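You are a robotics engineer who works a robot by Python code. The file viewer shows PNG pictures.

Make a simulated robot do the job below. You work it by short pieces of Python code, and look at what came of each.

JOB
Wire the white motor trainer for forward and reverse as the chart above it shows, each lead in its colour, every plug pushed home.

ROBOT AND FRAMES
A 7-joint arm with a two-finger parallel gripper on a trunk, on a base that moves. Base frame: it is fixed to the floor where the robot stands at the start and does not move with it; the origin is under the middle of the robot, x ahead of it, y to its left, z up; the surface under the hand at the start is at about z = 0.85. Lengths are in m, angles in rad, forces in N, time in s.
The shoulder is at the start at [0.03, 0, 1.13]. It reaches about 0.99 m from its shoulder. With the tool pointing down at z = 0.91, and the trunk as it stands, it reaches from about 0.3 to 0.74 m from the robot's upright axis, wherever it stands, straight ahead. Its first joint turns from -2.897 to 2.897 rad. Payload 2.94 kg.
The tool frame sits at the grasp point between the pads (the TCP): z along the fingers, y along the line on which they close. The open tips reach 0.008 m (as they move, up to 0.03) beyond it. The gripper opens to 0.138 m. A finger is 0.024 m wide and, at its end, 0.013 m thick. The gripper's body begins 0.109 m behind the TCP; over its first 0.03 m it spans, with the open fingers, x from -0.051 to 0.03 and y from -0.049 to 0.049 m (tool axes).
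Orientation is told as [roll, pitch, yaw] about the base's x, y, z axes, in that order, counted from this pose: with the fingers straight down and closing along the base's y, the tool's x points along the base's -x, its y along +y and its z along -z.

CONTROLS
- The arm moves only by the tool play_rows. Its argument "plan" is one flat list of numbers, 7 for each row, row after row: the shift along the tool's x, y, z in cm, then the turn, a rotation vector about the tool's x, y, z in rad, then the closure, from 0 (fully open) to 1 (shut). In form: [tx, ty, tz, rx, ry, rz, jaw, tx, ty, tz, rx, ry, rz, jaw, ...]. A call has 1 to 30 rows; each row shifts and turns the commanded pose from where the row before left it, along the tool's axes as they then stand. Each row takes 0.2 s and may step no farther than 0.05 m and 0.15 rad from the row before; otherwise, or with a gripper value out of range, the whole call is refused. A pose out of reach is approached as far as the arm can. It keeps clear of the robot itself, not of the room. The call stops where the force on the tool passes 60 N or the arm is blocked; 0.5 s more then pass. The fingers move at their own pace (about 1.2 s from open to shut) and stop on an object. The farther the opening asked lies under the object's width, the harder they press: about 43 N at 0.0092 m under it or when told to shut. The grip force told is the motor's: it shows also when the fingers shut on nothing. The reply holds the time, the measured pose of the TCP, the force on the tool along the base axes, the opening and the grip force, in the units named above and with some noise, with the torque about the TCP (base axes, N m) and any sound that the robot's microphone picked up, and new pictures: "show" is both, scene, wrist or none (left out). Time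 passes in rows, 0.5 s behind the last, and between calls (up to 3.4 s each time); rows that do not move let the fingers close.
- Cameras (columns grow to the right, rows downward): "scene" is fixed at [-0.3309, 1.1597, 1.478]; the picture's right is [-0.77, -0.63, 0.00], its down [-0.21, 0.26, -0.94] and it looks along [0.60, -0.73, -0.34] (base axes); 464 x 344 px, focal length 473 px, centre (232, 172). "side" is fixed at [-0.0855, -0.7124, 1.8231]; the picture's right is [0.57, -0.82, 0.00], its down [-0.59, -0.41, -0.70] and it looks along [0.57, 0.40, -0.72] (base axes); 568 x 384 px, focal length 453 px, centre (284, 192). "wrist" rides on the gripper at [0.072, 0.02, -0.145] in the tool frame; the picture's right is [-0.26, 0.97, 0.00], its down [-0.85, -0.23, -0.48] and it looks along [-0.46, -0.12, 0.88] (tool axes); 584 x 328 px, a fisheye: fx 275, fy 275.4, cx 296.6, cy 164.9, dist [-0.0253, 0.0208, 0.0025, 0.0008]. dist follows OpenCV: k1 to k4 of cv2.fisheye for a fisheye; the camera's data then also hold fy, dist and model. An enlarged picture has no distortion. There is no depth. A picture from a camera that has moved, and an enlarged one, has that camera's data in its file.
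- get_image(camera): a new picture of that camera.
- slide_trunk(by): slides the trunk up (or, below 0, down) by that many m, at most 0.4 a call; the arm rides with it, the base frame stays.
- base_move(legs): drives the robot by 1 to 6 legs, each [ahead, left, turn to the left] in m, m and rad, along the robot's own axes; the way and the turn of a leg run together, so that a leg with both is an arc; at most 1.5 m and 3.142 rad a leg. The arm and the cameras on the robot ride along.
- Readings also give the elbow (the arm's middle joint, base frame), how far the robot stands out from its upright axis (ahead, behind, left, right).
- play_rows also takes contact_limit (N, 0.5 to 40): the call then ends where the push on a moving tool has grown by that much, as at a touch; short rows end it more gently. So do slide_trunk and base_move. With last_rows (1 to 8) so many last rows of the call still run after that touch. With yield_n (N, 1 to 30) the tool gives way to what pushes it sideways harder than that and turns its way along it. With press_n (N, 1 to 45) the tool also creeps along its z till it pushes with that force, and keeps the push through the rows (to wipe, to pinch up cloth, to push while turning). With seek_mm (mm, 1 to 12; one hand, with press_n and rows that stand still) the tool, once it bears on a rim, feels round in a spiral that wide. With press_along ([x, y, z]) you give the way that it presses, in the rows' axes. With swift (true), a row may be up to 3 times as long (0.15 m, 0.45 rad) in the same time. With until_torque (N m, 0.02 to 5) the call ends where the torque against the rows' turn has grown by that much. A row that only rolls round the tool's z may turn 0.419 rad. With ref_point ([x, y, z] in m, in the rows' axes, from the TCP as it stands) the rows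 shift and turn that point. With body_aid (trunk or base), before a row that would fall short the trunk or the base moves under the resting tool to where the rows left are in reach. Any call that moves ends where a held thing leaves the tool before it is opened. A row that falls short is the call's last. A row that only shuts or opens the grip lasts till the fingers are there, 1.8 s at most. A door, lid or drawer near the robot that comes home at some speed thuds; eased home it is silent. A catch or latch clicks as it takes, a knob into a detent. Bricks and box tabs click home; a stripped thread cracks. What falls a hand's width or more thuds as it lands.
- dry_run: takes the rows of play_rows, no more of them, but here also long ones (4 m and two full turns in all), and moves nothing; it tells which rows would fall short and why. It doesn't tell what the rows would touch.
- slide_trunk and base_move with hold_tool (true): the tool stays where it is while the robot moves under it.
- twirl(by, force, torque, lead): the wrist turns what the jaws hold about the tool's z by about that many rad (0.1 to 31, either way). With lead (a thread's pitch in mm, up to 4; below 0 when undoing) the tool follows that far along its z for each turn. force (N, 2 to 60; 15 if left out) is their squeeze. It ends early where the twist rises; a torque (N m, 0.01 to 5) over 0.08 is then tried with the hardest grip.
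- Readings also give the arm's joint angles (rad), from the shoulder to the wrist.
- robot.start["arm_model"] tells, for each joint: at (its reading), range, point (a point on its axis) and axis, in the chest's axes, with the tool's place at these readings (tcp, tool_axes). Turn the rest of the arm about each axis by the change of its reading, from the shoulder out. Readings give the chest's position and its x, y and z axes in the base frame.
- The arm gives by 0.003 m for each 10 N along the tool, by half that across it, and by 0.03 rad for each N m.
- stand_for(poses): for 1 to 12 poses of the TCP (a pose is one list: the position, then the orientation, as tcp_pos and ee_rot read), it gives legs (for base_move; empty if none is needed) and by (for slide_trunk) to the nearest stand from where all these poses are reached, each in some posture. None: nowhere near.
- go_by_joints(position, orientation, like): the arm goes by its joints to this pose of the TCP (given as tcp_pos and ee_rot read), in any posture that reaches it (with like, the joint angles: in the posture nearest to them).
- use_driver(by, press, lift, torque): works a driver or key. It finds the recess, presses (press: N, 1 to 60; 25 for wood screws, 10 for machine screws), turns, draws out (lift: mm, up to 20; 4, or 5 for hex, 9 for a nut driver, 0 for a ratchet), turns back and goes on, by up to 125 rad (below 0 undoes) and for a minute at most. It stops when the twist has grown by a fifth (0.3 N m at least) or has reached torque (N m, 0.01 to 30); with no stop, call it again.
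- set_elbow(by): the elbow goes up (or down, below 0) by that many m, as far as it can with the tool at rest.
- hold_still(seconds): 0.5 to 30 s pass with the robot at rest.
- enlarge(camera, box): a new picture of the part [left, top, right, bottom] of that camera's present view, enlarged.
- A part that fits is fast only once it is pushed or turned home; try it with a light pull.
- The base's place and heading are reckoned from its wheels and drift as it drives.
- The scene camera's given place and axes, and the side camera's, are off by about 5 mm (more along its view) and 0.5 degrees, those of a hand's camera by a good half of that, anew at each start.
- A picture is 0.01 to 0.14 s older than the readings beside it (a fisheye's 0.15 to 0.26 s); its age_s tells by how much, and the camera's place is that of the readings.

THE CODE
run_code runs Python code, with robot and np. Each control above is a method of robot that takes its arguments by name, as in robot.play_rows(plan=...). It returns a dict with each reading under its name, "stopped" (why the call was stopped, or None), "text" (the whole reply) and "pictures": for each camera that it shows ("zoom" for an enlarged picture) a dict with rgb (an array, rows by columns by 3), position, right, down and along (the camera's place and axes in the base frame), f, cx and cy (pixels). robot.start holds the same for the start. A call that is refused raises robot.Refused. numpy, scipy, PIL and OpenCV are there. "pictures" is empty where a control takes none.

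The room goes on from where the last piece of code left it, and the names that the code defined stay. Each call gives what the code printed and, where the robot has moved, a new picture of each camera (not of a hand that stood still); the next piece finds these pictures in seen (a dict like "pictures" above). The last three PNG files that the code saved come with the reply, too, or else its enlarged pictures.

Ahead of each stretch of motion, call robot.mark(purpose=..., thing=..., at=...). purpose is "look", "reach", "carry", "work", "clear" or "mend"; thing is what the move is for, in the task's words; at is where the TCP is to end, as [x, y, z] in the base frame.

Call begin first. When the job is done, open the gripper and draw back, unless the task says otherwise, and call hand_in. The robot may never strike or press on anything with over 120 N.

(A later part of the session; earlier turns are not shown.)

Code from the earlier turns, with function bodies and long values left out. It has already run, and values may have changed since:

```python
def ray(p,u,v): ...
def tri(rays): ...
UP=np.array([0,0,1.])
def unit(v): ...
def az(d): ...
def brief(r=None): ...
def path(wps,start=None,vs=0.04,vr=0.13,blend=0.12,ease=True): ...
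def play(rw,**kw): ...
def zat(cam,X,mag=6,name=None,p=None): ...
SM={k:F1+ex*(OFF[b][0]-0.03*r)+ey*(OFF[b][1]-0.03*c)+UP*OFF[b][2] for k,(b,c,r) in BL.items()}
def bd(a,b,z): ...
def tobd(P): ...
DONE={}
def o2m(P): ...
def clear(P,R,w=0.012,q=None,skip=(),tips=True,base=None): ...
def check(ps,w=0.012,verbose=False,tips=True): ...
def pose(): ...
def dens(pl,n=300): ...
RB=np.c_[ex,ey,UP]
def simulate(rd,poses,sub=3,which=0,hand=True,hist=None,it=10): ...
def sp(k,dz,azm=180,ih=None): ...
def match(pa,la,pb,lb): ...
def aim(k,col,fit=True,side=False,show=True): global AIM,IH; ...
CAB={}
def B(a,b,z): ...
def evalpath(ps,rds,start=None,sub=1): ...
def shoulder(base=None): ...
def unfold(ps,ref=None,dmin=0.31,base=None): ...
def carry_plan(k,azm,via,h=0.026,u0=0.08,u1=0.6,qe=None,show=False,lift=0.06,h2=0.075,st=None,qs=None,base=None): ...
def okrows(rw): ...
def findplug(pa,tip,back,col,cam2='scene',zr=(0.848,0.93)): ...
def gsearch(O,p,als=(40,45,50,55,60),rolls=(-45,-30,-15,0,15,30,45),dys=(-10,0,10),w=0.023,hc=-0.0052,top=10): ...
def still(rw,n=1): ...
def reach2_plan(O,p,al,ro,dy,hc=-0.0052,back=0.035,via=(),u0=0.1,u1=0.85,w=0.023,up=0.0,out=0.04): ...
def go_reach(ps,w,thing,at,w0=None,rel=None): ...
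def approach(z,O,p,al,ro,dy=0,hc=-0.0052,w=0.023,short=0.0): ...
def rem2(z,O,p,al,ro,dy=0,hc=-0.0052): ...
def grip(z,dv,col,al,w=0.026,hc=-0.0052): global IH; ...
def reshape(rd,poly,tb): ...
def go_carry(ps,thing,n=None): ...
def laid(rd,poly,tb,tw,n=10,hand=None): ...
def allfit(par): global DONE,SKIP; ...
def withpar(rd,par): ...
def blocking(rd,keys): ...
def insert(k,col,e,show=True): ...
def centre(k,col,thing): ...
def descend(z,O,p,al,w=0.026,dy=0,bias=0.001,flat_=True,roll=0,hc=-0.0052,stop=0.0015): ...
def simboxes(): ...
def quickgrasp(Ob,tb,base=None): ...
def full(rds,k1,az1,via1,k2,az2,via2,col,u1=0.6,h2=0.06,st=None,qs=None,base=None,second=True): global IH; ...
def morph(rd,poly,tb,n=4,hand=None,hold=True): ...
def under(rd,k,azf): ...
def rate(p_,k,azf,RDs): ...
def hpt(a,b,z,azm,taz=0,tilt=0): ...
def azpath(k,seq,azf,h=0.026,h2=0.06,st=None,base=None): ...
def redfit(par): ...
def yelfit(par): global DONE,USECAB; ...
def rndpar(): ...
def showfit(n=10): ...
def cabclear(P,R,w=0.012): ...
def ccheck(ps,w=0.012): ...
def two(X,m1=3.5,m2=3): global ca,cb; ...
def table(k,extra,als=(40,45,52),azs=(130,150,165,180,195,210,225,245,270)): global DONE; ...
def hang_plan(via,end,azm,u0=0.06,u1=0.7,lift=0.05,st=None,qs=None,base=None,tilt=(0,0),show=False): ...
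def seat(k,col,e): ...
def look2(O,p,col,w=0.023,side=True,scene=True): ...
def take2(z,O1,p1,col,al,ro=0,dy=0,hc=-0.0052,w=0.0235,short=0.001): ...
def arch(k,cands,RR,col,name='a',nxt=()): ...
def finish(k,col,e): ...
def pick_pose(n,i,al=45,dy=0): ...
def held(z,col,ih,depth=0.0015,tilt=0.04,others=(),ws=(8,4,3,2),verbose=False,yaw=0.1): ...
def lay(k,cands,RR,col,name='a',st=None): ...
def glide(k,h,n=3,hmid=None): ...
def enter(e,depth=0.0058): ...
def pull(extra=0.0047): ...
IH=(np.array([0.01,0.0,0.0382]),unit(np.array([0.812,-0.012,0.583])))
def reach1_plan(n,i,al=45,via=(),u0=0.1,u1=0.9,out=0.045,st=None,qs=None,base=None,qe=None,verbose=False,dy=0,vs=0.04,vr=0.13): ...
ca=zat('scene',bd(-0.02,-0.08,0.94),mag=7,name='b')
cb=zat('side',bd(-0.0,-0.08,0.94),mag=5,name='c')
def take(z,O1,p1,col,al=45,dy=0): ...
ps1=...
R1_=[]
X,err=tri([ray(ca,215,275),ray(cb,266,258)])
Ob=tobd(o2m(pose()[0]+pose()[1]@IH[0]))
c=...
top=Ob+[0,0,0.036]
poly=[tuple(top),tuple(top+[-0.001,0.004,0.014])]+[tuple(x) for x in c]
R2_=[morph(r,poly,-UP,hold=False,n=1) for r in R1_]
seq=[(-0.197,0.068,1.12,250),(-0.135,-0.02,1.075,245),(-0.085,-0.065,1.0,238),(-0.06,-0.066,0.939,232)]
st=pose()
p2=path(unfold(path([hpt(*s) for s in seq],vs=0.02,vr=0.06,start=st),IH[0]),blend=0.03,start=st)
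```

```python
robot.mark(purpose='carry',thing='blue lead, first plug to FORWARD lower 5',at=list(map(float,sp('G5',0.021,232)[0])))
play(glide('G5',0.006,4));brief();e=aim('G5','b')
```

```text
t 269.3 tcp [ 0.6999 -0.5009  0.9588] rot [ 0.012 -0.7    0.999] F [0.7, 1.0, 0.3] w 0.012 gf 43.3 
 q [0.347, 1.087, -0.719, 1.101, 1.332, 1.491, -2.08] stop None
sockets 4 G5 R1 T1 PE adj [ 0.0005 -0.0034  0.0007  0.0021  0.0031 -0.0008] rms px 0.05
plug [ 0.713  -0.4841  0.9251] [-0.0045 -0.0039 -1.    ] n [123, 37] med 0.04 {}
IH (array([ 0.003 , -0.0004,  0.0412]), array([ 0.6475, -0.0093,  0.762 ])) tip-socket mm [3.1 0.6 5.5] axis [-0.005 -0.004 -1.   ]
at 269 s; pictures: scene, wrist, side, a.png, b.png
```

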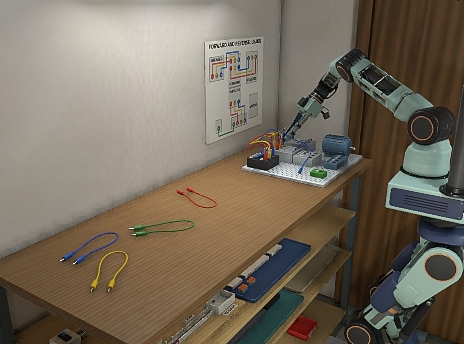

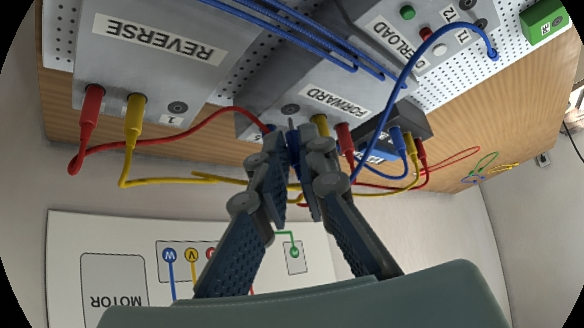

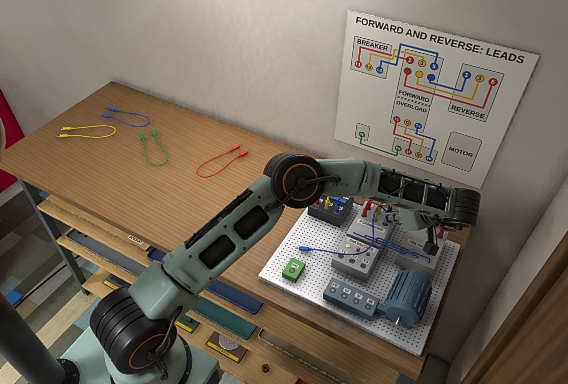

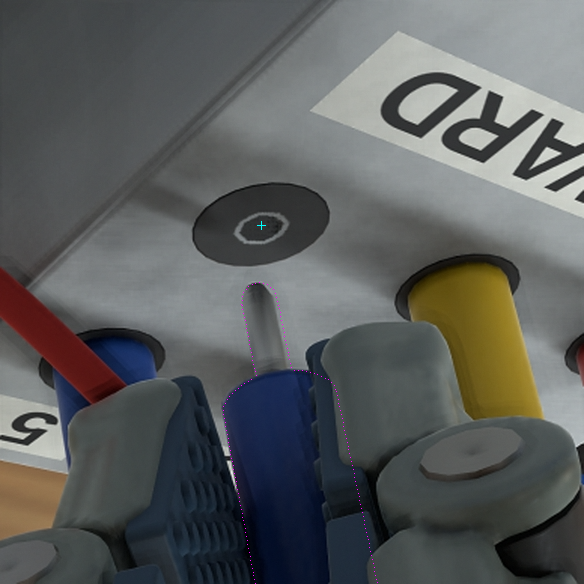

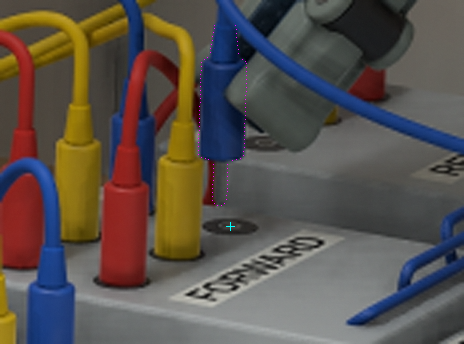

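```python
e=aim('G5','b',show=False)
e=centre('G5','b','blue lead, first plug into FORWARD lower 5');ok=seat('G5','b',e)
```

```text
sockets 4 G5 R1 T1 PE adj [ 0.0005 -0.0034  0.0007  0.0021  0.0031 -0.0008] rms px 0.05
plug [ 0.713  -0.4841  0.9251] [-0.0029 -0.002  -1.    ] n [126, 37] med 0.01 {}
IH (array([ 0.003 , -0.0004,  0.0412]), array([ 0.6456, -0.0097,  0.7636])) tip-socket mm [3.2 0.7 5.5] axis [-0.003 -0.002 -1.   ]
t 269.8 tcp [ 0.6965 -0.5026  0.9564] rot [ 0.014 -0.701  0.995] F [0.4, -0.2, -0.6] w 0.012 gf 42.8 
 q [0.349, 1.086, -0.717, 1.115, 1.332, 1.485, -2.093] stop None
sockets 4 G5 R1 T1 PE adj [ 0.0015 -0.0026  0.0019 -0.0021  0.0002  0.0011] rms px 0.07
plug [ 0.7105 -0.4857  0.9251] [ 0.0122  0.0126 -0.9998] n [116, 35] med 0.14 {}
IH (array([ 0.0037, -0.0001,  0.0393]), array([ 0.6304, -0.0138,  0.7762])) tip-socket mm [ 0.7 -0.6  5.5] axis [ 0.013  0.011 -1.   ]
t 271.8 tcp [ 0.6963 -0.5018  0.9464] rot [ 0.002 -0.708  1.001] F [2.5, 0.4, 1.7] w 0.012 gf 43.3 
 q [0.353, 1.094, -0.705, 1.129, 1.342, 1.468, -2.119] stop None
sockets 5 G5 R1 T2 T1 PE adj [ 0.0014 -0.0026  0.0001  0.0006  0.0084  0.0014] rms px 0.08
IH (array([ 0.0037, -0.0001,  0.0393]), array([ 0.6304, -0.0138,  0.7762])) tip-socket mm [-0.9 -0.5 -6.6] axis [ 0.017  0.013 -1.   ]
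t 273.4 tcp [ 0.6958 -0.5022  0.94  ] rot [-0.002 -0.716  1.006] F [1.9, -2.4, 14.5] w 0.012 gf 42.7 
 q [0.36, 1.107, -0.695, 1.129, 1.349, 1.461, -2.129] stop None
['heard: snap']
pull 0.0108 [4.48, -1.03, -1.97] []
sockets 4 R1 T2 T1 PE adj [-0.0005 -0.0019 -0.0003  0.0014  0.0017  0.0002] rms px 0.08
IH (array([ 0.0037, -0.0001,  0.0393]), array([ 0.6304, -0.0138,  0.7762])) tip-socket mm [ -0.9  -0.5 -13.2] axis [ 0.021  0.011 -1.   ]
CHECK
at 274 s; pictures: scene, wrist, side, a.png, b.png
```

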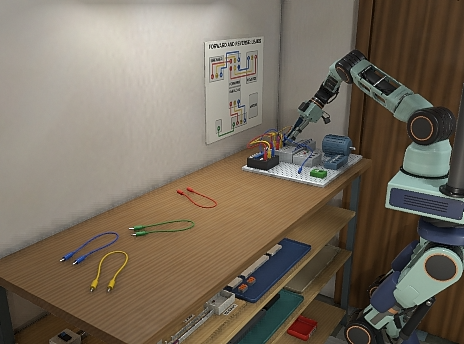

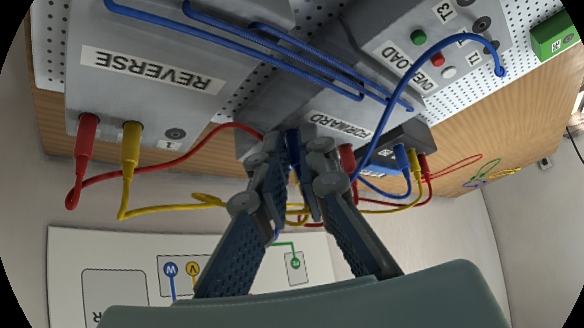

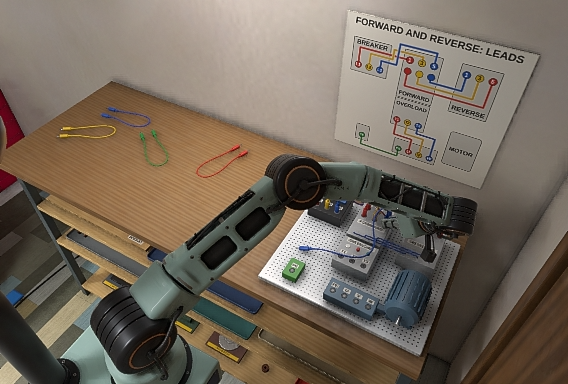

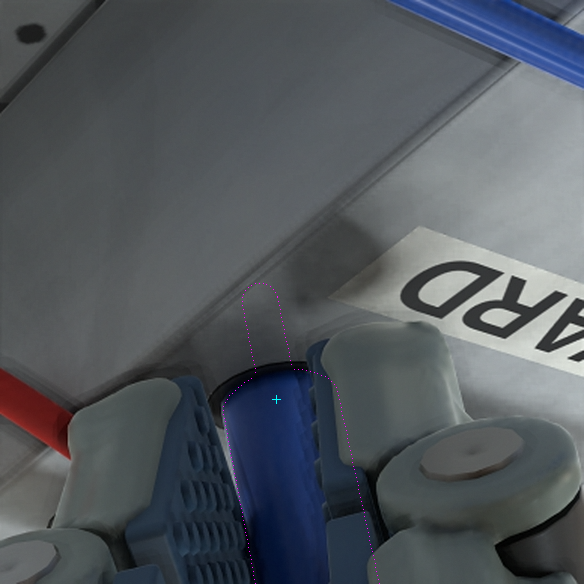

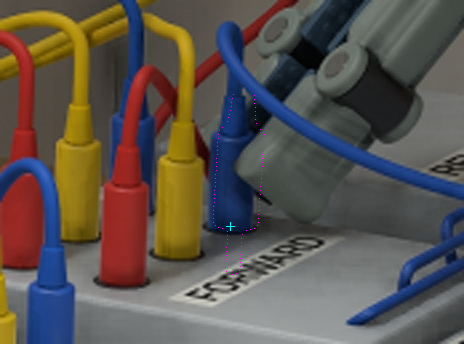

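```python
IH=(np.array([0.003,-0.0004,0.0412]),unit(np.array([0.6456,-0.0097,0.7636])));e=aim('G5','b',fit=False,show=False);DONE['G5']='b'
two(bd(-0.15,0.04,0.9),6,5)
```

```text
sockets 4 R1 T2 T1 PE adj [-0.0006 -0.0019 -0.0003  0.0014  0.0017  0.0002] rms px 0.07
IH (array([ 0.003 , -0.0004,  0.0412]), array([ 0.6456, -0.0097,  0.7636])) tip-socket mm [  0.2   0.5 -14.2] axis [ 0.005 -0.002 -1.   ]
at 274 s; pictures: a.png, b.png
```

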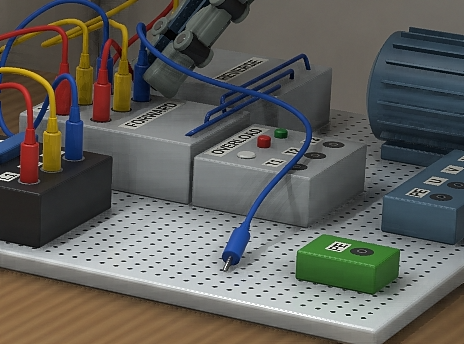

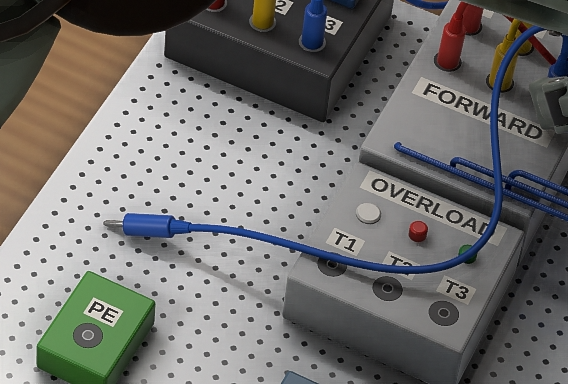

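```python
Of,pf=findplug(cb,(104,224),(191,228),'b')
res=gsearch(Of,pf,als=(40,45,50),rolls=(-15,0,15),dys=(0,),w=0.0235,top=5)
c=match(cb,[(191,228),(250,236),(330,258),(400,270),(460,262),(492,225),(498,160),(495,95),(510,45),(545,30)],ca,[(250,218),(270,185),(295,160),(308,130),(295,108),(260,97),(210,82),(170,62),(148,40),(140,22)]);print(c.round(3))
CAB['b2']=(c[::-1],'b')
ps,Pg,Rg=reach2_plan(Of,pf,45,0,0,via=[(-0.09,-0.10,1.03),(-0.17,-0.0,1.02)],w=0.0235,u0=0.12)
check(ps[1:],0.0235,verbose=True);print([cabclear(P,R,0.0235)[:2] for P,R in ps])
print([tobd(o2m(P)).round(3).tolist() for P,R in ps]);print([np.linalg.norm(P-R[:,2]*0.272-shoulder()).round(3).item() for P,R in ps])
```

```text
plug [ 0.5386 -0.3294  0.8674] [-0.2517  0.9079 -0.3353] n [62, 27] med 0.2 {}
bd [-0.1857  0.1113  0.8674] az 100.0 el -19.6
(0.012, 45, 0, 0, (0.0208, 'pe', (0.012, -0.025, 0.03)), (0.0073, 'board'), 0.529)
(0.0115, 45, -15, 0, (0.0179, 'pe', (0.012, -0.025, 0.016)), (0.0014, 'board'), 0.484)
(0.0115, 45, 15, 0, (0.0237, 'pe', (-0.012, -0.025, 0.03)), (0.0014, 'board'), 0.578)
(0.011, 40, 0, 0, (0.0207, 'pe', (0.012, -0.025, 0.03)), (0.0068, 'board'), 0.541)
(0.011, 50, 0, 0, (0.0209, 'pe', (0.012, -0.025, 0.03)), (0.0078, 'board'), 0.517)
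[[-0.182  0.076  0.884]
 [-0.175  0.046  0.888]
 [-0.158  0.008  0.874]
 [-0.166 -0.031  0.899]
 [-0.155 -0.057  0.911]
 [-0.133 -0.064  0.919]
 [-0.099 -0.053  0.928]
 [-0.071 -0.038  0.941]
 [-0.048 -0.035  0.956]
 [-0.035 -0.048  0.961]]
rows 22 ik 0.0 q_end [-0.25  1.04 -1.12  1.62  1.13  1.59  0.27] max dq 0.14 min clear 0 (0.0215, 'plugG5', (-0.012, -0.012, 0.03)) end (0.0331, 'pe', (-0.012, -0.025, 0.03))
approach (0.0208, 'pe', (0.012, -0.025, 0.03))
rows 22 ik 0.0 q_end [-0.25  1.04 -1.12  1.62  1.13  1.59  0.27] max dq 0.14 min clear 0 (0.0215, 'plugG5', (-0.012, -0.012, 0.03)) end (0.0331, 'pe', (-0.012, -0.025, 0.03))
[ 0.38  1.05 -0.73  1.11  1.3   1.53 -2.  ] (0.0215, 'plugG5', (-0.012, -0.012, 0.03))
[ 0.38  1.04 -0.75  1.09  1.27  1.56 -1.88] (0.037, 'plugG5', (0.0, -0.012, 0.03))
[ 0.37  1.03 -0.78  1.08  1.25  1.6  -1.74] (0.0478, 'plugG5', (-0.012, -0.012, 0.03))
[ 0.37  1.02 -0.8   1.07  1.23  1.63 -1.6 ] (0.0589, 'plugG5', (-0.012, -0.012, 0.03))
[ 0.36  1.   -0.82  1.07  1.22  1.65 -1.47] (0.0647, 'wires', (0.012, -0.025, 0.03))
[ 0.33  0.99 -0.84  1.09  1.2   1.67 -1.35] (0.0662, 'motor', (0.012, -0.025, 0.025))
[ 0.3   0.98 -0.87  1.13  1.18  1.68 -1.24] (0.0652, 'motor', (0.012, -0.025, 0.025))
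[ 0.26  0.96 -0.89  1.17  1.16  1.68 -1.13] (0.067, 'motor', (0.014, -0.03, -0.002))
[ 0.22  0.95 -0.92  1.22  1.15  1.68 -1.02] (0.0694, 'wires', (0.0, -0.025, 0.03))
[ 0.18  0.93 -0.94  1.26  1.13  1.67 -0.91] (0.0689, 'wires', (-0.012, -0.025, 0.03))
[ 0.14  0.92 -0.97  1.31  1.12  1.68 -0.8 ] (0.0697, 'wires', (-0.012, -0.025, 0.03))
[ 0.1   0.91 -1.    1.35  1.1   1.68 -0.69] (0.0729, 'wires', (-0.012, -0.025, 0.03))
[ 0.06  0.91 -1.03  1.39  1.09  1.68 -0.57] (0.0775, 'btn', (-0.012, -0.025, 0.03))
[ 0.01  0.9  -1.05  1.42  1.07  1.68 -0.46] (0.078, 'btn', (-0.012, -0.025, 0.03))
[-0.03  0.9  -1.08  1.45  1.06  1.68 -0.34] (0.0784, 'btn', (-0.012, -0.025, 0.03))
[-0.06  0.91 -1.1   1.48  1.06  1.68 -0.22] (0.077, 'btn', (-0.012, -0.012, 0.03))
[-0.1   0.93 -1.12  1.5   1.06  1.68 -0.1 ] (0.0702, 'ovl', (-0.012, -0.025, 0.03))
[-0.13  0.95 -1.13  1.51  1.07  1.67  0.03] (0.0629, 'ovl', (-0.012, -0.025, 0.03))
[-0.16  0.97 -1.15  1.52  1.07  1.67  0.15] (0.0572, 'ovl', (-0.012, -0.025, 0.03))
[-0.2   1.   -1.15  1.55  1.09  1.65  0.23] (0.0508, 'ovl', (-0.012, -0.025, 0.03))
[-0.24  1.02 -1.14  1.59  1.11  1.62  0.28] (0.0469, 'pe', (-0.012, -0.025, 0.03))
[-0.25  1.04 -1.12  1.62  1.13  1.59  0.27] (0.0331, 'pe', (-0.012, -0.025, 0.03))
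[(0.001, 'r2'), (0.018, 'r2'), (0.033, 'b2'), (0.043, 'b2'), (0.054, 'b2'), (0.062, 'b2'), (0.066, 'b2'), (0.068, 'b2'), (0.065, 'b2'), (0.063, 'b2'), (0.061, 'b2'), (0.061, 'b2'), (0.065, 'b2'), (0.071, 'b2'), (0.077, 'b2'), (0.08, 'b2'), (0.081, 'b2'), (0.081, 'b2'), (0.076, 'b2'), (0.066, 'b2'), (0.051, 'b2'), (0.033, 'b2'), (0.018, 'b2')]
[[-0.05, -0.085, 0.955], [-0.06, -0.093, 0.976], [-0.068, -0.097, 0.992], [-0.074, -0.098, 1.003], [-0.081, -0.099, 1.014], [-0.088, -0.098, 1.023], [-0.095, -0.093, 1.028], [-0.103, -0.084, 1.028], [-0.111, -0.074, 1.027], [-0.119, -0.064, 1.026], [-0.127, -0.054, 1.025], [-0.135, -0.044, 1.024], [-0.143, -0.033, 1.023], [-0.151, -0.023, 1.022], [-0.16, -0.013, 1.021], [-0.166, -0.003, 1.018], [-0.17, 0.007, 1.013], [-0.172, 0.017, 1.005], [-0.173, 0.027, 0.996], [-0.174, 0.037, 0.987], [-0.176, 0.05, 0.971], [-0.178, 0.066, 0.95], [-0.179, 0.074, 0.933]]
[0.637, 0.639, 0.642, 0.644, 0.646, 0.646, 0.643, 0.637, 0.629, 0.621, 0.613, 0.606, 0.598, 0.59, 0.582, 0.576, 0.571, 0.567, 0.564, 0.561, 0.555, 0.546, 0.539]
at 274 s; pictures: a.png, b.png
```

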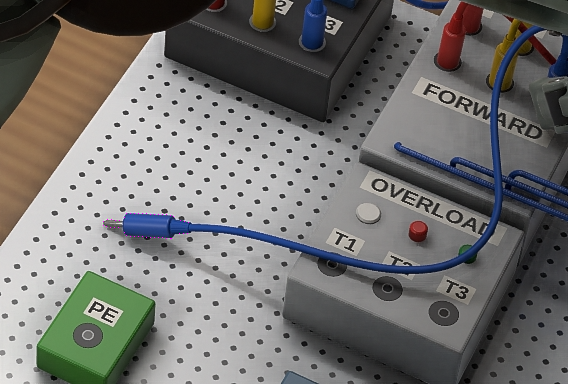

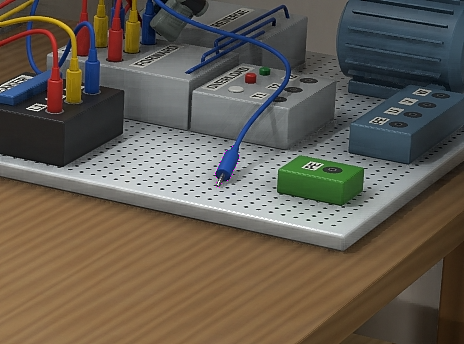

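```python
ps,Pg,Rg=reach2_plan(Of,pf,45,0,0,hc=-0.006,via=[(-0.085,-0.095,1.015),(-0.165,-0.0,1.01)],w=0.0235,u0=0.1)
go_reach(ps,0.0235,'blue lead, second plug',Pg,w0=0.0185,rel='blue lead, plug in FORWARD lower 5')
z,O1,p1=look2(Of,pf,'b',w=0.0235)
```

```text
rows 22 ik 0.0 q_end [-0.25  1.04 -1.12  1.62  1.13  1.59  0.27] max dq 0.14 min clear 0 (0.0166, 'plugG5', (-0.012, -0.012, 0.03)) end (0.0327, 'pe', (-0.012, -0.025, 0.03))
approach (0.0208, 'pe', (0.012, -0.025, 0.03))
t 280.8 tcp [ 0.5466 -0.3662  0.9372] rot [-0.003  0.449 -1.3  ] F [-0.3, -0.2, 0.4] w 0.0234 gf 0.0 
 q [-0.246, 1.037, -1.122, 1.611, 1.127, 1.599, 0.272] stop None
sockets 2 T1 PE adj [ 0.0023 -0.0048 -0.0003 -0.0002 -0.0002 -0.0036] rms px 0.01
plug [ 0.5386 -0.3294  0.8673] [-0.2528  0.9024 -0.3491] n [187, 44, 37] med 0.41 {}
moved mm [-0.   0.  -0.1] az 100.2 el -20.4
at 281 s; pictures: scene, wrist, side, a.png, b.png
```

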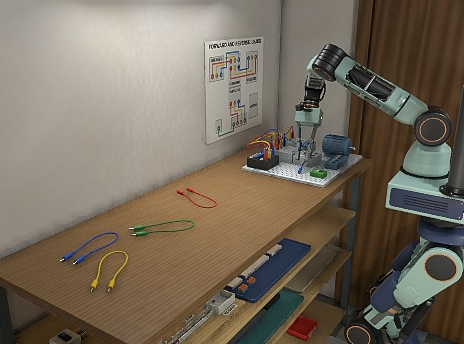

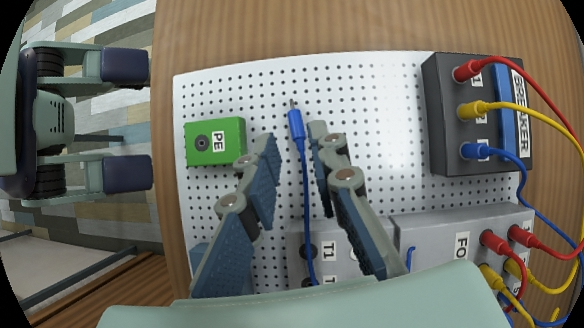

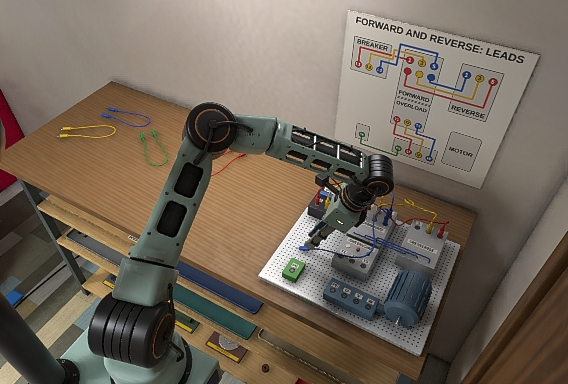

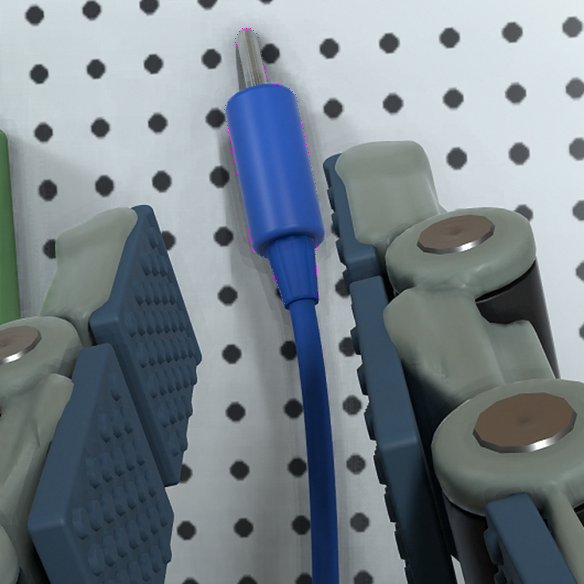

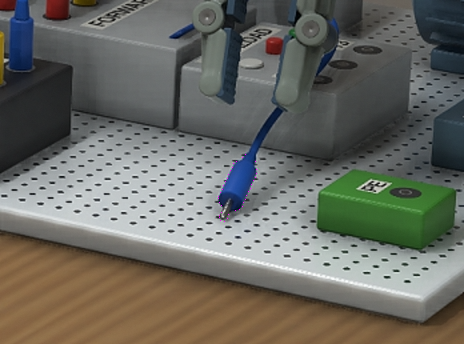

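```python
ok=take2(z,O1,p1,'b',45,hc=-0.006)
```

```text
t 281.8 tcp [ 0.5427 -0.3469  0.9051] rot [-0.001  0.428 -1.291] F [0.1, -0.1, -0.2] w 0.0234 gf 0.1 
 q [-0.29, 1.059, -1.086, 1.674, 1.166, 1.513, 0.253] stop None
sockets 1 PE adj [ 0.0011 -0.0025 -0.0004 -0.0001 -0.      0.0006] rms px 0.0
plug [ 0.5384 -0.3291  0.8668] [-0.2558  0.9042 -0.342 ] n [230, 12, 32] med 0.34 {}
moved mm [-0.1  0.3 -0.6] az 100.3 el -20.0
remaining mm [ 0.3 -0.9 -3. ] in tool [-2.1  0.2  2.3] rot [ 0.006  0.002 -0.002]
t 282.7 tcp [ 0.5428 -0.3469  0.9002] rot [-0.001  0.43  -1.291] F [-0.2, 0.6, 1.1] w 0.0119 gf 43.4 
 q [-0.29, 1.079, -1.098, 1.67, 1.183, 1.524, 0.243] stop None
plug [ 0.537  -0.3257  0.8662] [-0.2431  0.9059 -0.3467] n [147] med 0.01 {}
IH (array([ 0.0065, -0.0001,  0.0394]), array([0.7059, 0.0145, 0.7082])) nominal (array([0.0064, 0.    , 0.0394]), array([0.7071, 0.    , 0.7071]))
at 283 s; pictures: scene, wrist, side, b.png, a.png
```

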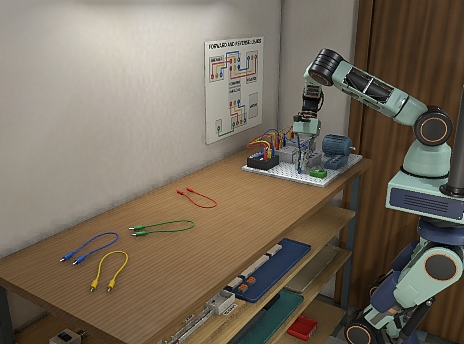

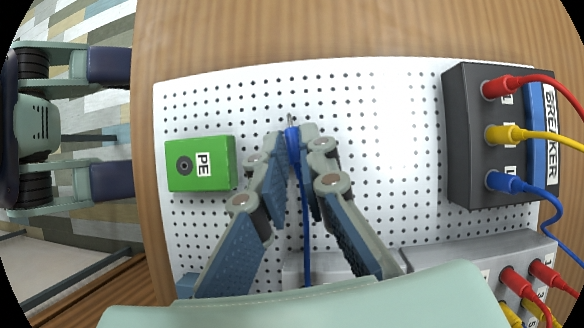

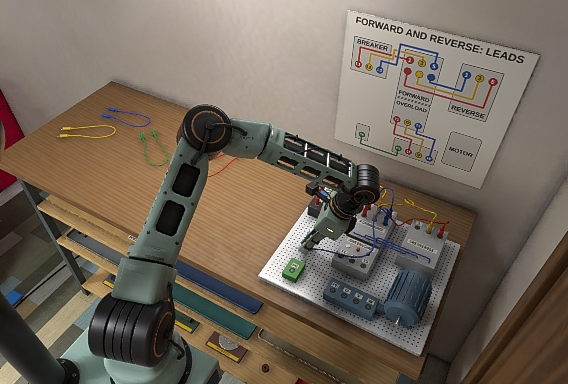

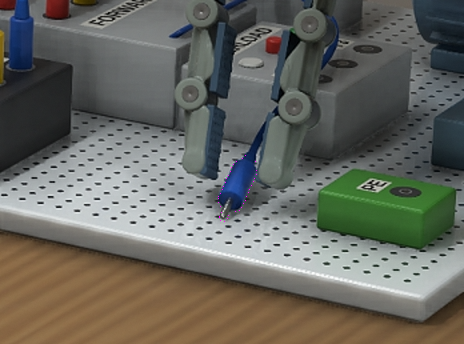

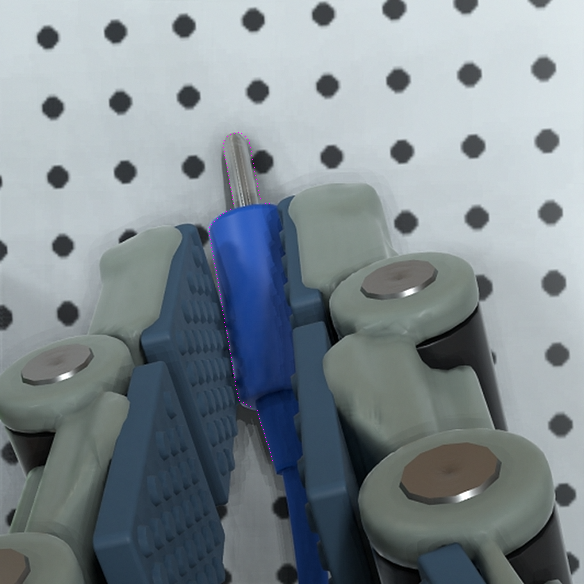

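```python
two(bd(-0.05,-0.07,0.93),6,4.5)
```

```text
at 283 s; pictures: a.png, b.png
```

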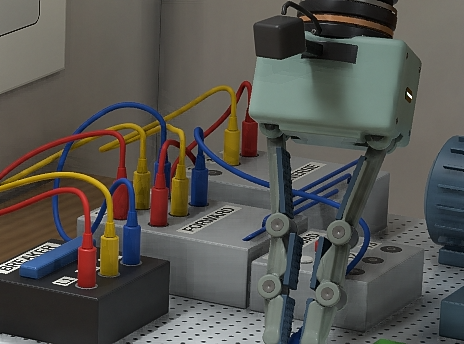

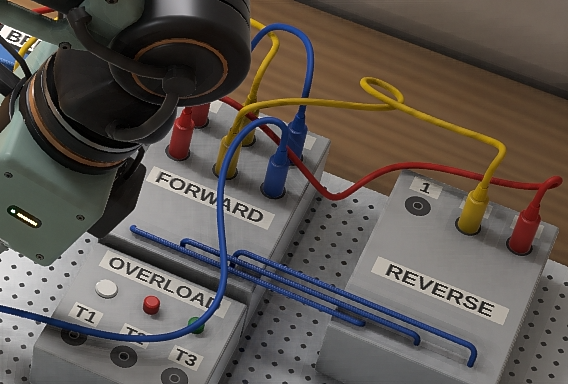

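```python
c=match(cb,[(288,128),(272,120),(240,138),(225,175),(224,230),(218,290),(190,325),(140,337),(60,327),(5,310)],ca,[(200,135),(199,130),(207,150),(235,175),(275,189),(320,197),(352,212),(367,238),(355,262),(330,285),(310,320)]);print(c.round(3))
Ob=tobd(o2m(pose()[0]+pose()[1]@IH[0]));pb=RB.T@(pose()[1]@IH[1])
poly=[(-0.03,-0.06,0.942),(-0.031,-0.057,0.956),(-0.04,-0.042,0.958),(-0.062,-0.036,0.943),(-0.095,-0.05,0.928),(-0.133,-0.062,0.917),(-0.16,-0.052,0.908),(-0.173,-0.02,0.903),(-0.174,0.02,0.898),(-0.177,0.05,0.889),tuple(Ob-pb*0.036)]
print('len',np.linalg.norm(np.diff(np.array(poly),axis=0),axis=1).sum())
IHs=IH;IH=(np.array([0.003,-0.0004,0.0412]),unit(np.array([0.6456,-0.0097,0.7636])))
seq=[(-0.195,0.07,1.12,255),(-0.18,-0.03,1.05,260,170,15),(-0.13,-0.08,0.99,250,170,25),(-0.06,-0.066,0.938,236)]
p2=path([hpt(*s) for s in seq]+[sp('G5',0.026,232)],start=ps1[-1]);R3_=[]
for rd in R2_:
    r=rd.copy();simulate(r,[ps1[-1]]+p2+[sp('G5',0,232)]*3,sub=2,it=8);print(r.free()[1].round(2));R3_.append(morph(r,poly,pb))
IH=IHs;CAB.pop('b2');print(R3_[1].nodes()[::2].round(3))
c=[]
for via,azf in [([(-0.16,0.05,1.03),(-0.08,-0.05,1.17),(-0.005,-0.13,1.08)],162),([(-0.16,0.05,1.03),(-0.08,-0.05,1.17),(0.05,-0.15,1.07),(0.03,-0.14,1.0)],162),([(-0.16,0.05,1.03),(-0.08,-0.05,1.17),(-0.005,-0.13,1.08)],182),([(-0.16,0.05,1.03),(-0.08,-0.05,1.17),(-0.03,-0.22,1.07),(-0.02,-0.18,1.0)],182),([(-0.16,0.05,1.03),(-0.08,-0.05,1.17),(-0.005,-0.13,1.08)],135),([(-0.16,0.05,1.03),(-0.10,-0.05,1.17),(-0.08,-0.14,1.03),(-0.05,-0.14,0.97)],170)]:
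    c.append((carry_plan('R1',azf,via,lift=0.05,u0=0.08,u1=0.5,h2=0.05),azf,str(azf)+str(via[2:])))
AR=arch('R1',c,R3_,'b',nxt=['T1','T2','T3'])
def under2(r,k,azf):
    c=dens(r.nodes(),150)[:-14];s=tobd(SM[k]);u=az(azf);v=np.cross(UP,u);d=c-s;x=d@u;y=d@v
    return float(np.min(np.linalg.norm(np.c_[np.maximum(0,np.maximum(-0.008-x,x-0.025)),np.maximum(0,np.abs(y)-0.02),np.maximum(0,d[:,2]-0.03)],axis=1)))
for rs,(p_,azf,_) in zip(AR,c): print([round(under2(r,'R1',azf),3) for r in rs])
```

```text
[[-0.028 -0.059  0.958]
 [-0.032 -0.05   0.963]
 [-0.045 -0.038  0.954]
 [-0.064 -0.038  0.941]
 [-0.093 -0.05   0.929]
 [-0.129 -0.062  0.923]
 [-0.153 -0.056  0.915]
 [-0.17  -0.035  0.91 ]
 [-0.16   0.014  0.875]
 [-0.173  0.044  0.885]]
len 0.3074756754601811
[-0.81  0.1  -0.58]
[ 0.03  0.97 -0.24]
[-0.05  0.93 -0.35]
[ 0.03  0.97 -0.23]
[[-0.032 -0.059  0.942]
 [-0.046 -0.045  0.963]
 [-0.073 -0.038  0.949]
 [-0.098 -0.049  0.932]
 [-0.122 -0.064  0.917]
 [-0.151 -0.066  0.906]
 [-0.174 -0.045  0.901]
 [-0.181 -0.014  0.9  ]
 [-0.179  0.018  0.897]
 [-0.178  0.049  0.889]
 [-0.181  0.079  0.878]]
162[(-0.005, -0.13, 1.08)] 24
   zmax 0.98 mid [-0.015 -0.194  0.932] {'T1': 155, 'T2': 147, 'T3': 144}
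   zmax 0.969 mid [-0.038 -0.183  0.91 ] {'T1': 153, 'T2': 140, 'T3': 129}
   zmax 0.968 mid [-0.051 -0.184  0.91 ] {'T1': 152, 'T2': 139, 'T3': 128}
   zmax 0.968 mid [-0.057 -0.181  0.911] {'T1': 151, 'T2': 136, 'T3': 124}
162[(0.05, -0.15, 1.07), (0.03, -0.14, 1.0)] 25
   zmax 0.979 mid [-0.017 -0.193  0.927] {'T1': 155, 'T2': 147, 'T3': 144}
   zmax 0.97 mid [-0.033 -0.183  0.909] {'T1': 154, 'T2': 143, 'T3': 134}
   zmax 0.969 mid [-0.05  -0.183  0.909] {'T1': 153, 'T2': 141, 'T3': 130}
   zmax 0.969 mid [-0.056 -0.181  0.91 ] {'T1': 152, 'T2': 138, 'T3': 125}
182[(-0.005, -0.13, 1.08)] 26
   zmax 0.973 mid [-0.002 -0.181  0.908] {'T1': 155, 'T2': 147, 'T3': 144}
   zmax 0.971 mid [-0.021 -0.178  0.908] {'T1': 155, 'T2': 144, 'T3': 135}
   zmax 0.969 mid [-0.045 -0.182  0.91 ] {'T1': 153, 'T2': 140, 'T3': 129}
   zmax 0.968 mid [-0.048 -0.18   0.91 ] {'T1': 152, 'T2': 138, 'T3': 126}
182[(-0.03, -0.22, 1.07), (-0.02, -0.18, 1.0)] 27
   zmax 0.976 mid [-0.001 -0.177  0.907] {'T1': 155, 'T2': 147, 'T3': 144}
   zmax 0.973 mid [-0.    -0.175  0.908] {'T1': 155, 'T2': 146, 'T3': 141}
   zmax 0.972 mid [-0.017 -0.18   0.908] {'T1': 155, 'T2': 145, 'T3': 139}
   zmax 0.971 mid [-0.021 -0.179  0.908] {'T1': 155, 'T2': 145, 'T3': 137}
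135[(-0.005, -0.13, 1.08)] 22
   zmax 0.974 mid [-0.024 -0.19   0.914] {'T1': 155, 'T2': 147, 'T3': 142}
   zmax 0.97 mid [-0.043 -0.184  0.91 ] {'T1': 153, 'T2': 140, 'T3': 130}
   zmax 0.97 mid [-0.045 -0.183  0.909] {'T1': 153, 'T2': 141, 'T3': 130}
   zmax 0.969 mid [-0.054 -0.183  0.909] {'T1': 152, 'T2': 139, 'T3': 127}
170[(-0.08, -0.14, 1.03), (-0.05, -0.14, 0.97)] 25
   zmax 0.974 mid [ 0.001 -0.18   0.909] {'T1': 155, 'T2': 147, 'T3': 144}
   zmax 0.971 mid [-0.023 -0.181  0.91 ] {'T1': 154, 'T2': 143, 'T3': 135}
   zmax 0.97 mid [-0.038 -0.183  0.909] {'T1': 153, 'T2': 142, 'T3': 133}
   zmax 0.969 mid [-0.042 -0.184  0.91 ] {'T1': 153, 'T2': 141, 'T3': 132}
[0.0, 0.0, 0.0, 0.0]
[0.0, 0.0, 0.0, 0.0]
[0.0, 0.0, 0.0, 0.0]
[0.0, 0.0, 0.0, 0.0]
[0.0, 0.0, 0.0, 0.0]
[0.0, 0.0, 0.0, 0.0]
at 283 s; pictures: a.png
```

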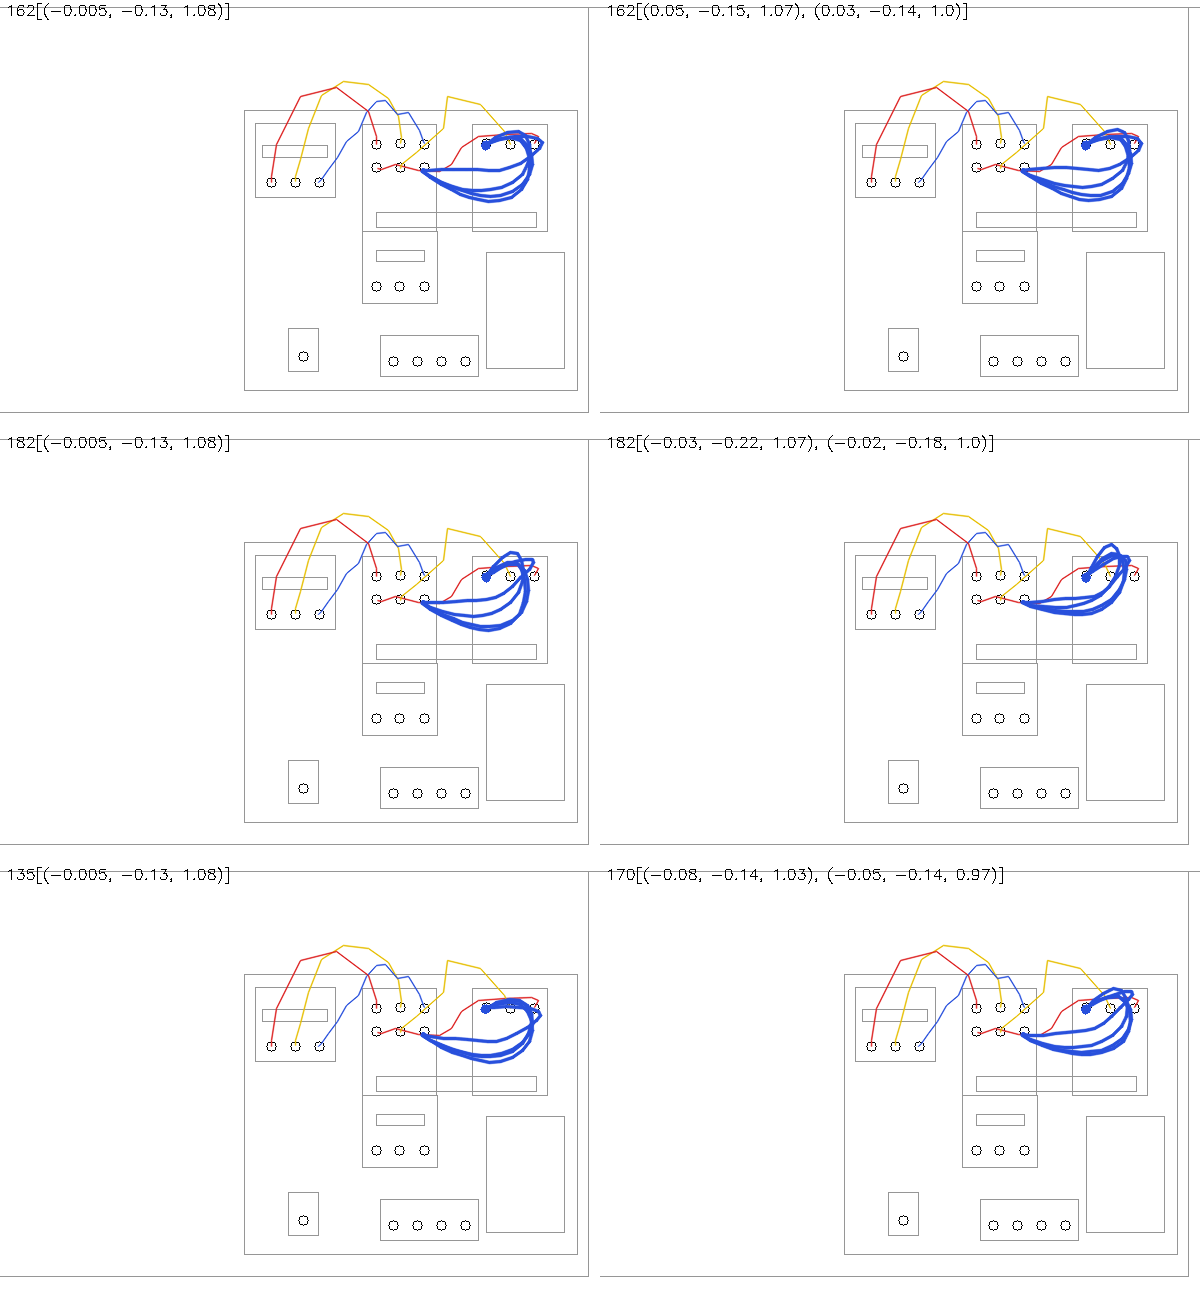

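```python
def under2(r,k,azf):
    c=dens(r.nodes(),150)[:-30];s=tobd(SM[k]);u=az(azf);v=np.cross(UP,u);d=c-s;x=d@u;y=d@v
    return float(np.min(np.linalg.norm(np.c_[np.maximum(0,np.maximum(-0.008-x,x-0.018)),np.maximum(0,np.abs(y)-0.019),np.maximum(0,d[:,2]-0.02)],axis=1)))
for rs,(p_,azf,_) in zip(AR,c): print([round(under2(r,'R1',azf),3) for r in rs])
def twisted(k,top,azt,seq,azf,via=(),lift=0.05):
    p1=hang_plan(list(via),top,azt,u0=0.1,u1=1.0,lift=lift);w=path(p1+[hpt(*s) for s in seq]+[sp(k,0.05,azf),sp(k,0.026,azf)],vs=0.02,vr=0.06,blend=0.03)
    return path(w,blend=0.02)
c2=[]
for top,azt,seq,azf in [((-0.06,-0.09,1.17),200,[(-0.02,-0.17,1.10,225),(-0.03,-0.16,1.0,205)],178),((-0.06,-0.09,1.17),210,[(-0.03,-0.15,1.10,240),(-0.04,-0.15,1.0,225)],178),
   ((-0.06,-0.09,1.17),190,[(-0.04,-0.17,1.10,200,40,25),(-0.05,-0.16,1.0,190,30,35)],172),((-0.08,-0.06,1.17),160,[(-0.09,-0.12,1.10,170,20,20),(-0.09,-0.14,1.0,170,20,35)],165),
   ((-0.02,0.0,1.17),160,[(0.06,-0.06,1.10,175),(0.05,-0.13,1.01,175)],170),((-0.10,-0.06,1.17),120,[(-0.06,-0.15,1.08,125),(0.01,-0.15,1.0,135)],140)]:
    c2.append((twisted('R1',top,azt,seq,azf,via=[(-0.16,0.05,1.03)]),azf,str(azt)+str(seq)))
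AR2=arch('R1',c2,R3_,'b',nxt=['T3'])
for rs,(p_,azf,_) in zip(AR2,c2): print([round(under2(r,'R1',azf),3) for r in rs],max(np.linalg.norm(P-R[:,2]*0.272-shoulder()) for P,R in p_).round(3))
```

```text
[0.021, 0.031, 0.037, 0.034]
[0.02, 0.028, 0.035, 0.033]
[0.005, 0.018, 0.033, 0.028]
[0.003, 0.003, 0.016, 0.019]
[0.02, 0.033, 0.035, 0.037]
[0.001, 0.02, 0.031, 0.034]
200[(-0.02, -0.17, 1.1, 225), (-0.03, -0.16, 1.0, 205)] 28
   zmax 0.976 mid [-0.002 -0.18   0.908] {'T3': 144}
   zmax 0.973 mid [-0.008 -0.176  0.909] {'T3': 139}
   zmax 0.973 mid [-0.02  -0.18   0.909] {'T3': 138}
   zmax 0.971 mid [-0.023 -0.18   0.909] {'T3': 136}
210[(-0.03, -0.15, 1.1, 240), (-0.04, -0.15, 1.0, 225)] 32
   zmax 0.976 mid [-0.003 -0.18   0.91 ] {'T3': 143}
   zmax 0.973 mid [-0.01  -0.175  0.909] {'T3': 138}
   zmax 0.972 mid [-0.034 -0.18   0.909] {'T3': 134}
   zmax 0.971 mid [-0.037 -0.18   0.91 ] {'T3': 133}
190[(-0.04, -0.17, 1.1, 200, 40, 25), (-0.05, -0.16, 1.0, 190, 30, 35)] 28
   zmax 0.974 mid [ 0.001 -0.18   0.908] {'T3': 144}
   zmax 0.973 mid [-0.001 -0.175  0.908] {'T3': 141}
   zmax 0.971 mid [-0.015 -0.18   0.908] {'T3': 138}
   zmax 0.971 mid [-0.016 -0.18   0.908] {'T3': 137}
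160[(-0.09, -0.12, 1.1, 170, 20, 20), (-0.09, -0.14, 1.0, 170, 20, 35)] 24
   zmax 0.976 mid [ 0.002 -0.179  0.91 ] {'T3': 144}
   zmax 0.973 mid [-0.003 -0.177  0.909] {'T3': 140}
   zmax 0.97 mid [-0.015 -0.182  0.908] {'T3': 138}
   zmax 0.971 mid [-0.02  -0.183  0.909] {'T3': 136}
160[(0.06, -0.06, 1.1, 175), (0.05, -0.13, 1.01, 175)] 22
   zmax 0.976 mid [-0.014 -0.193  0.924] {'T3': 144}
   zmax 0.97 mid [-0.034 -0.179  0.909] {'T3': 129}
   zmax 0.971 mid [-0.049 -0.182  0.914] {'T3': 126}
   zmax 0.969 mid [-0.054 -0.179  0.914] {'T3': 119}
120[(-0.06, -0.15, 1.08, 125), (0.01, -0.15, 1.0, 135)] 19
   zmax 0.974 mid [-0.003 -0.18   0.909] {'T3': 144}
   zmax 0.971 mid [-0.012 -0.179  0.908] {'T3': 137}
   zmax 0.972 mid [-0.021 -0.179  0.907] {'T3': 136}
   zmax 0.971 mid [-0.027 -0.18   0.907] {'T3': 133}
[0.001, 0.007, 0.016, 0.019] 0.695
[0.001, 0.009, 0.027, 0.03] 0.727
[0.001, 0.004, 0.013, 0.013] 0.647
[0.001, 0.005, 0.012, 0.016] 0.562
[0.017, 0.028, 0.033, 0.03] 0.572
[0.009, 0.015, 0.02, 0.025] 0.537
at 283 s; pictures: a.png
```

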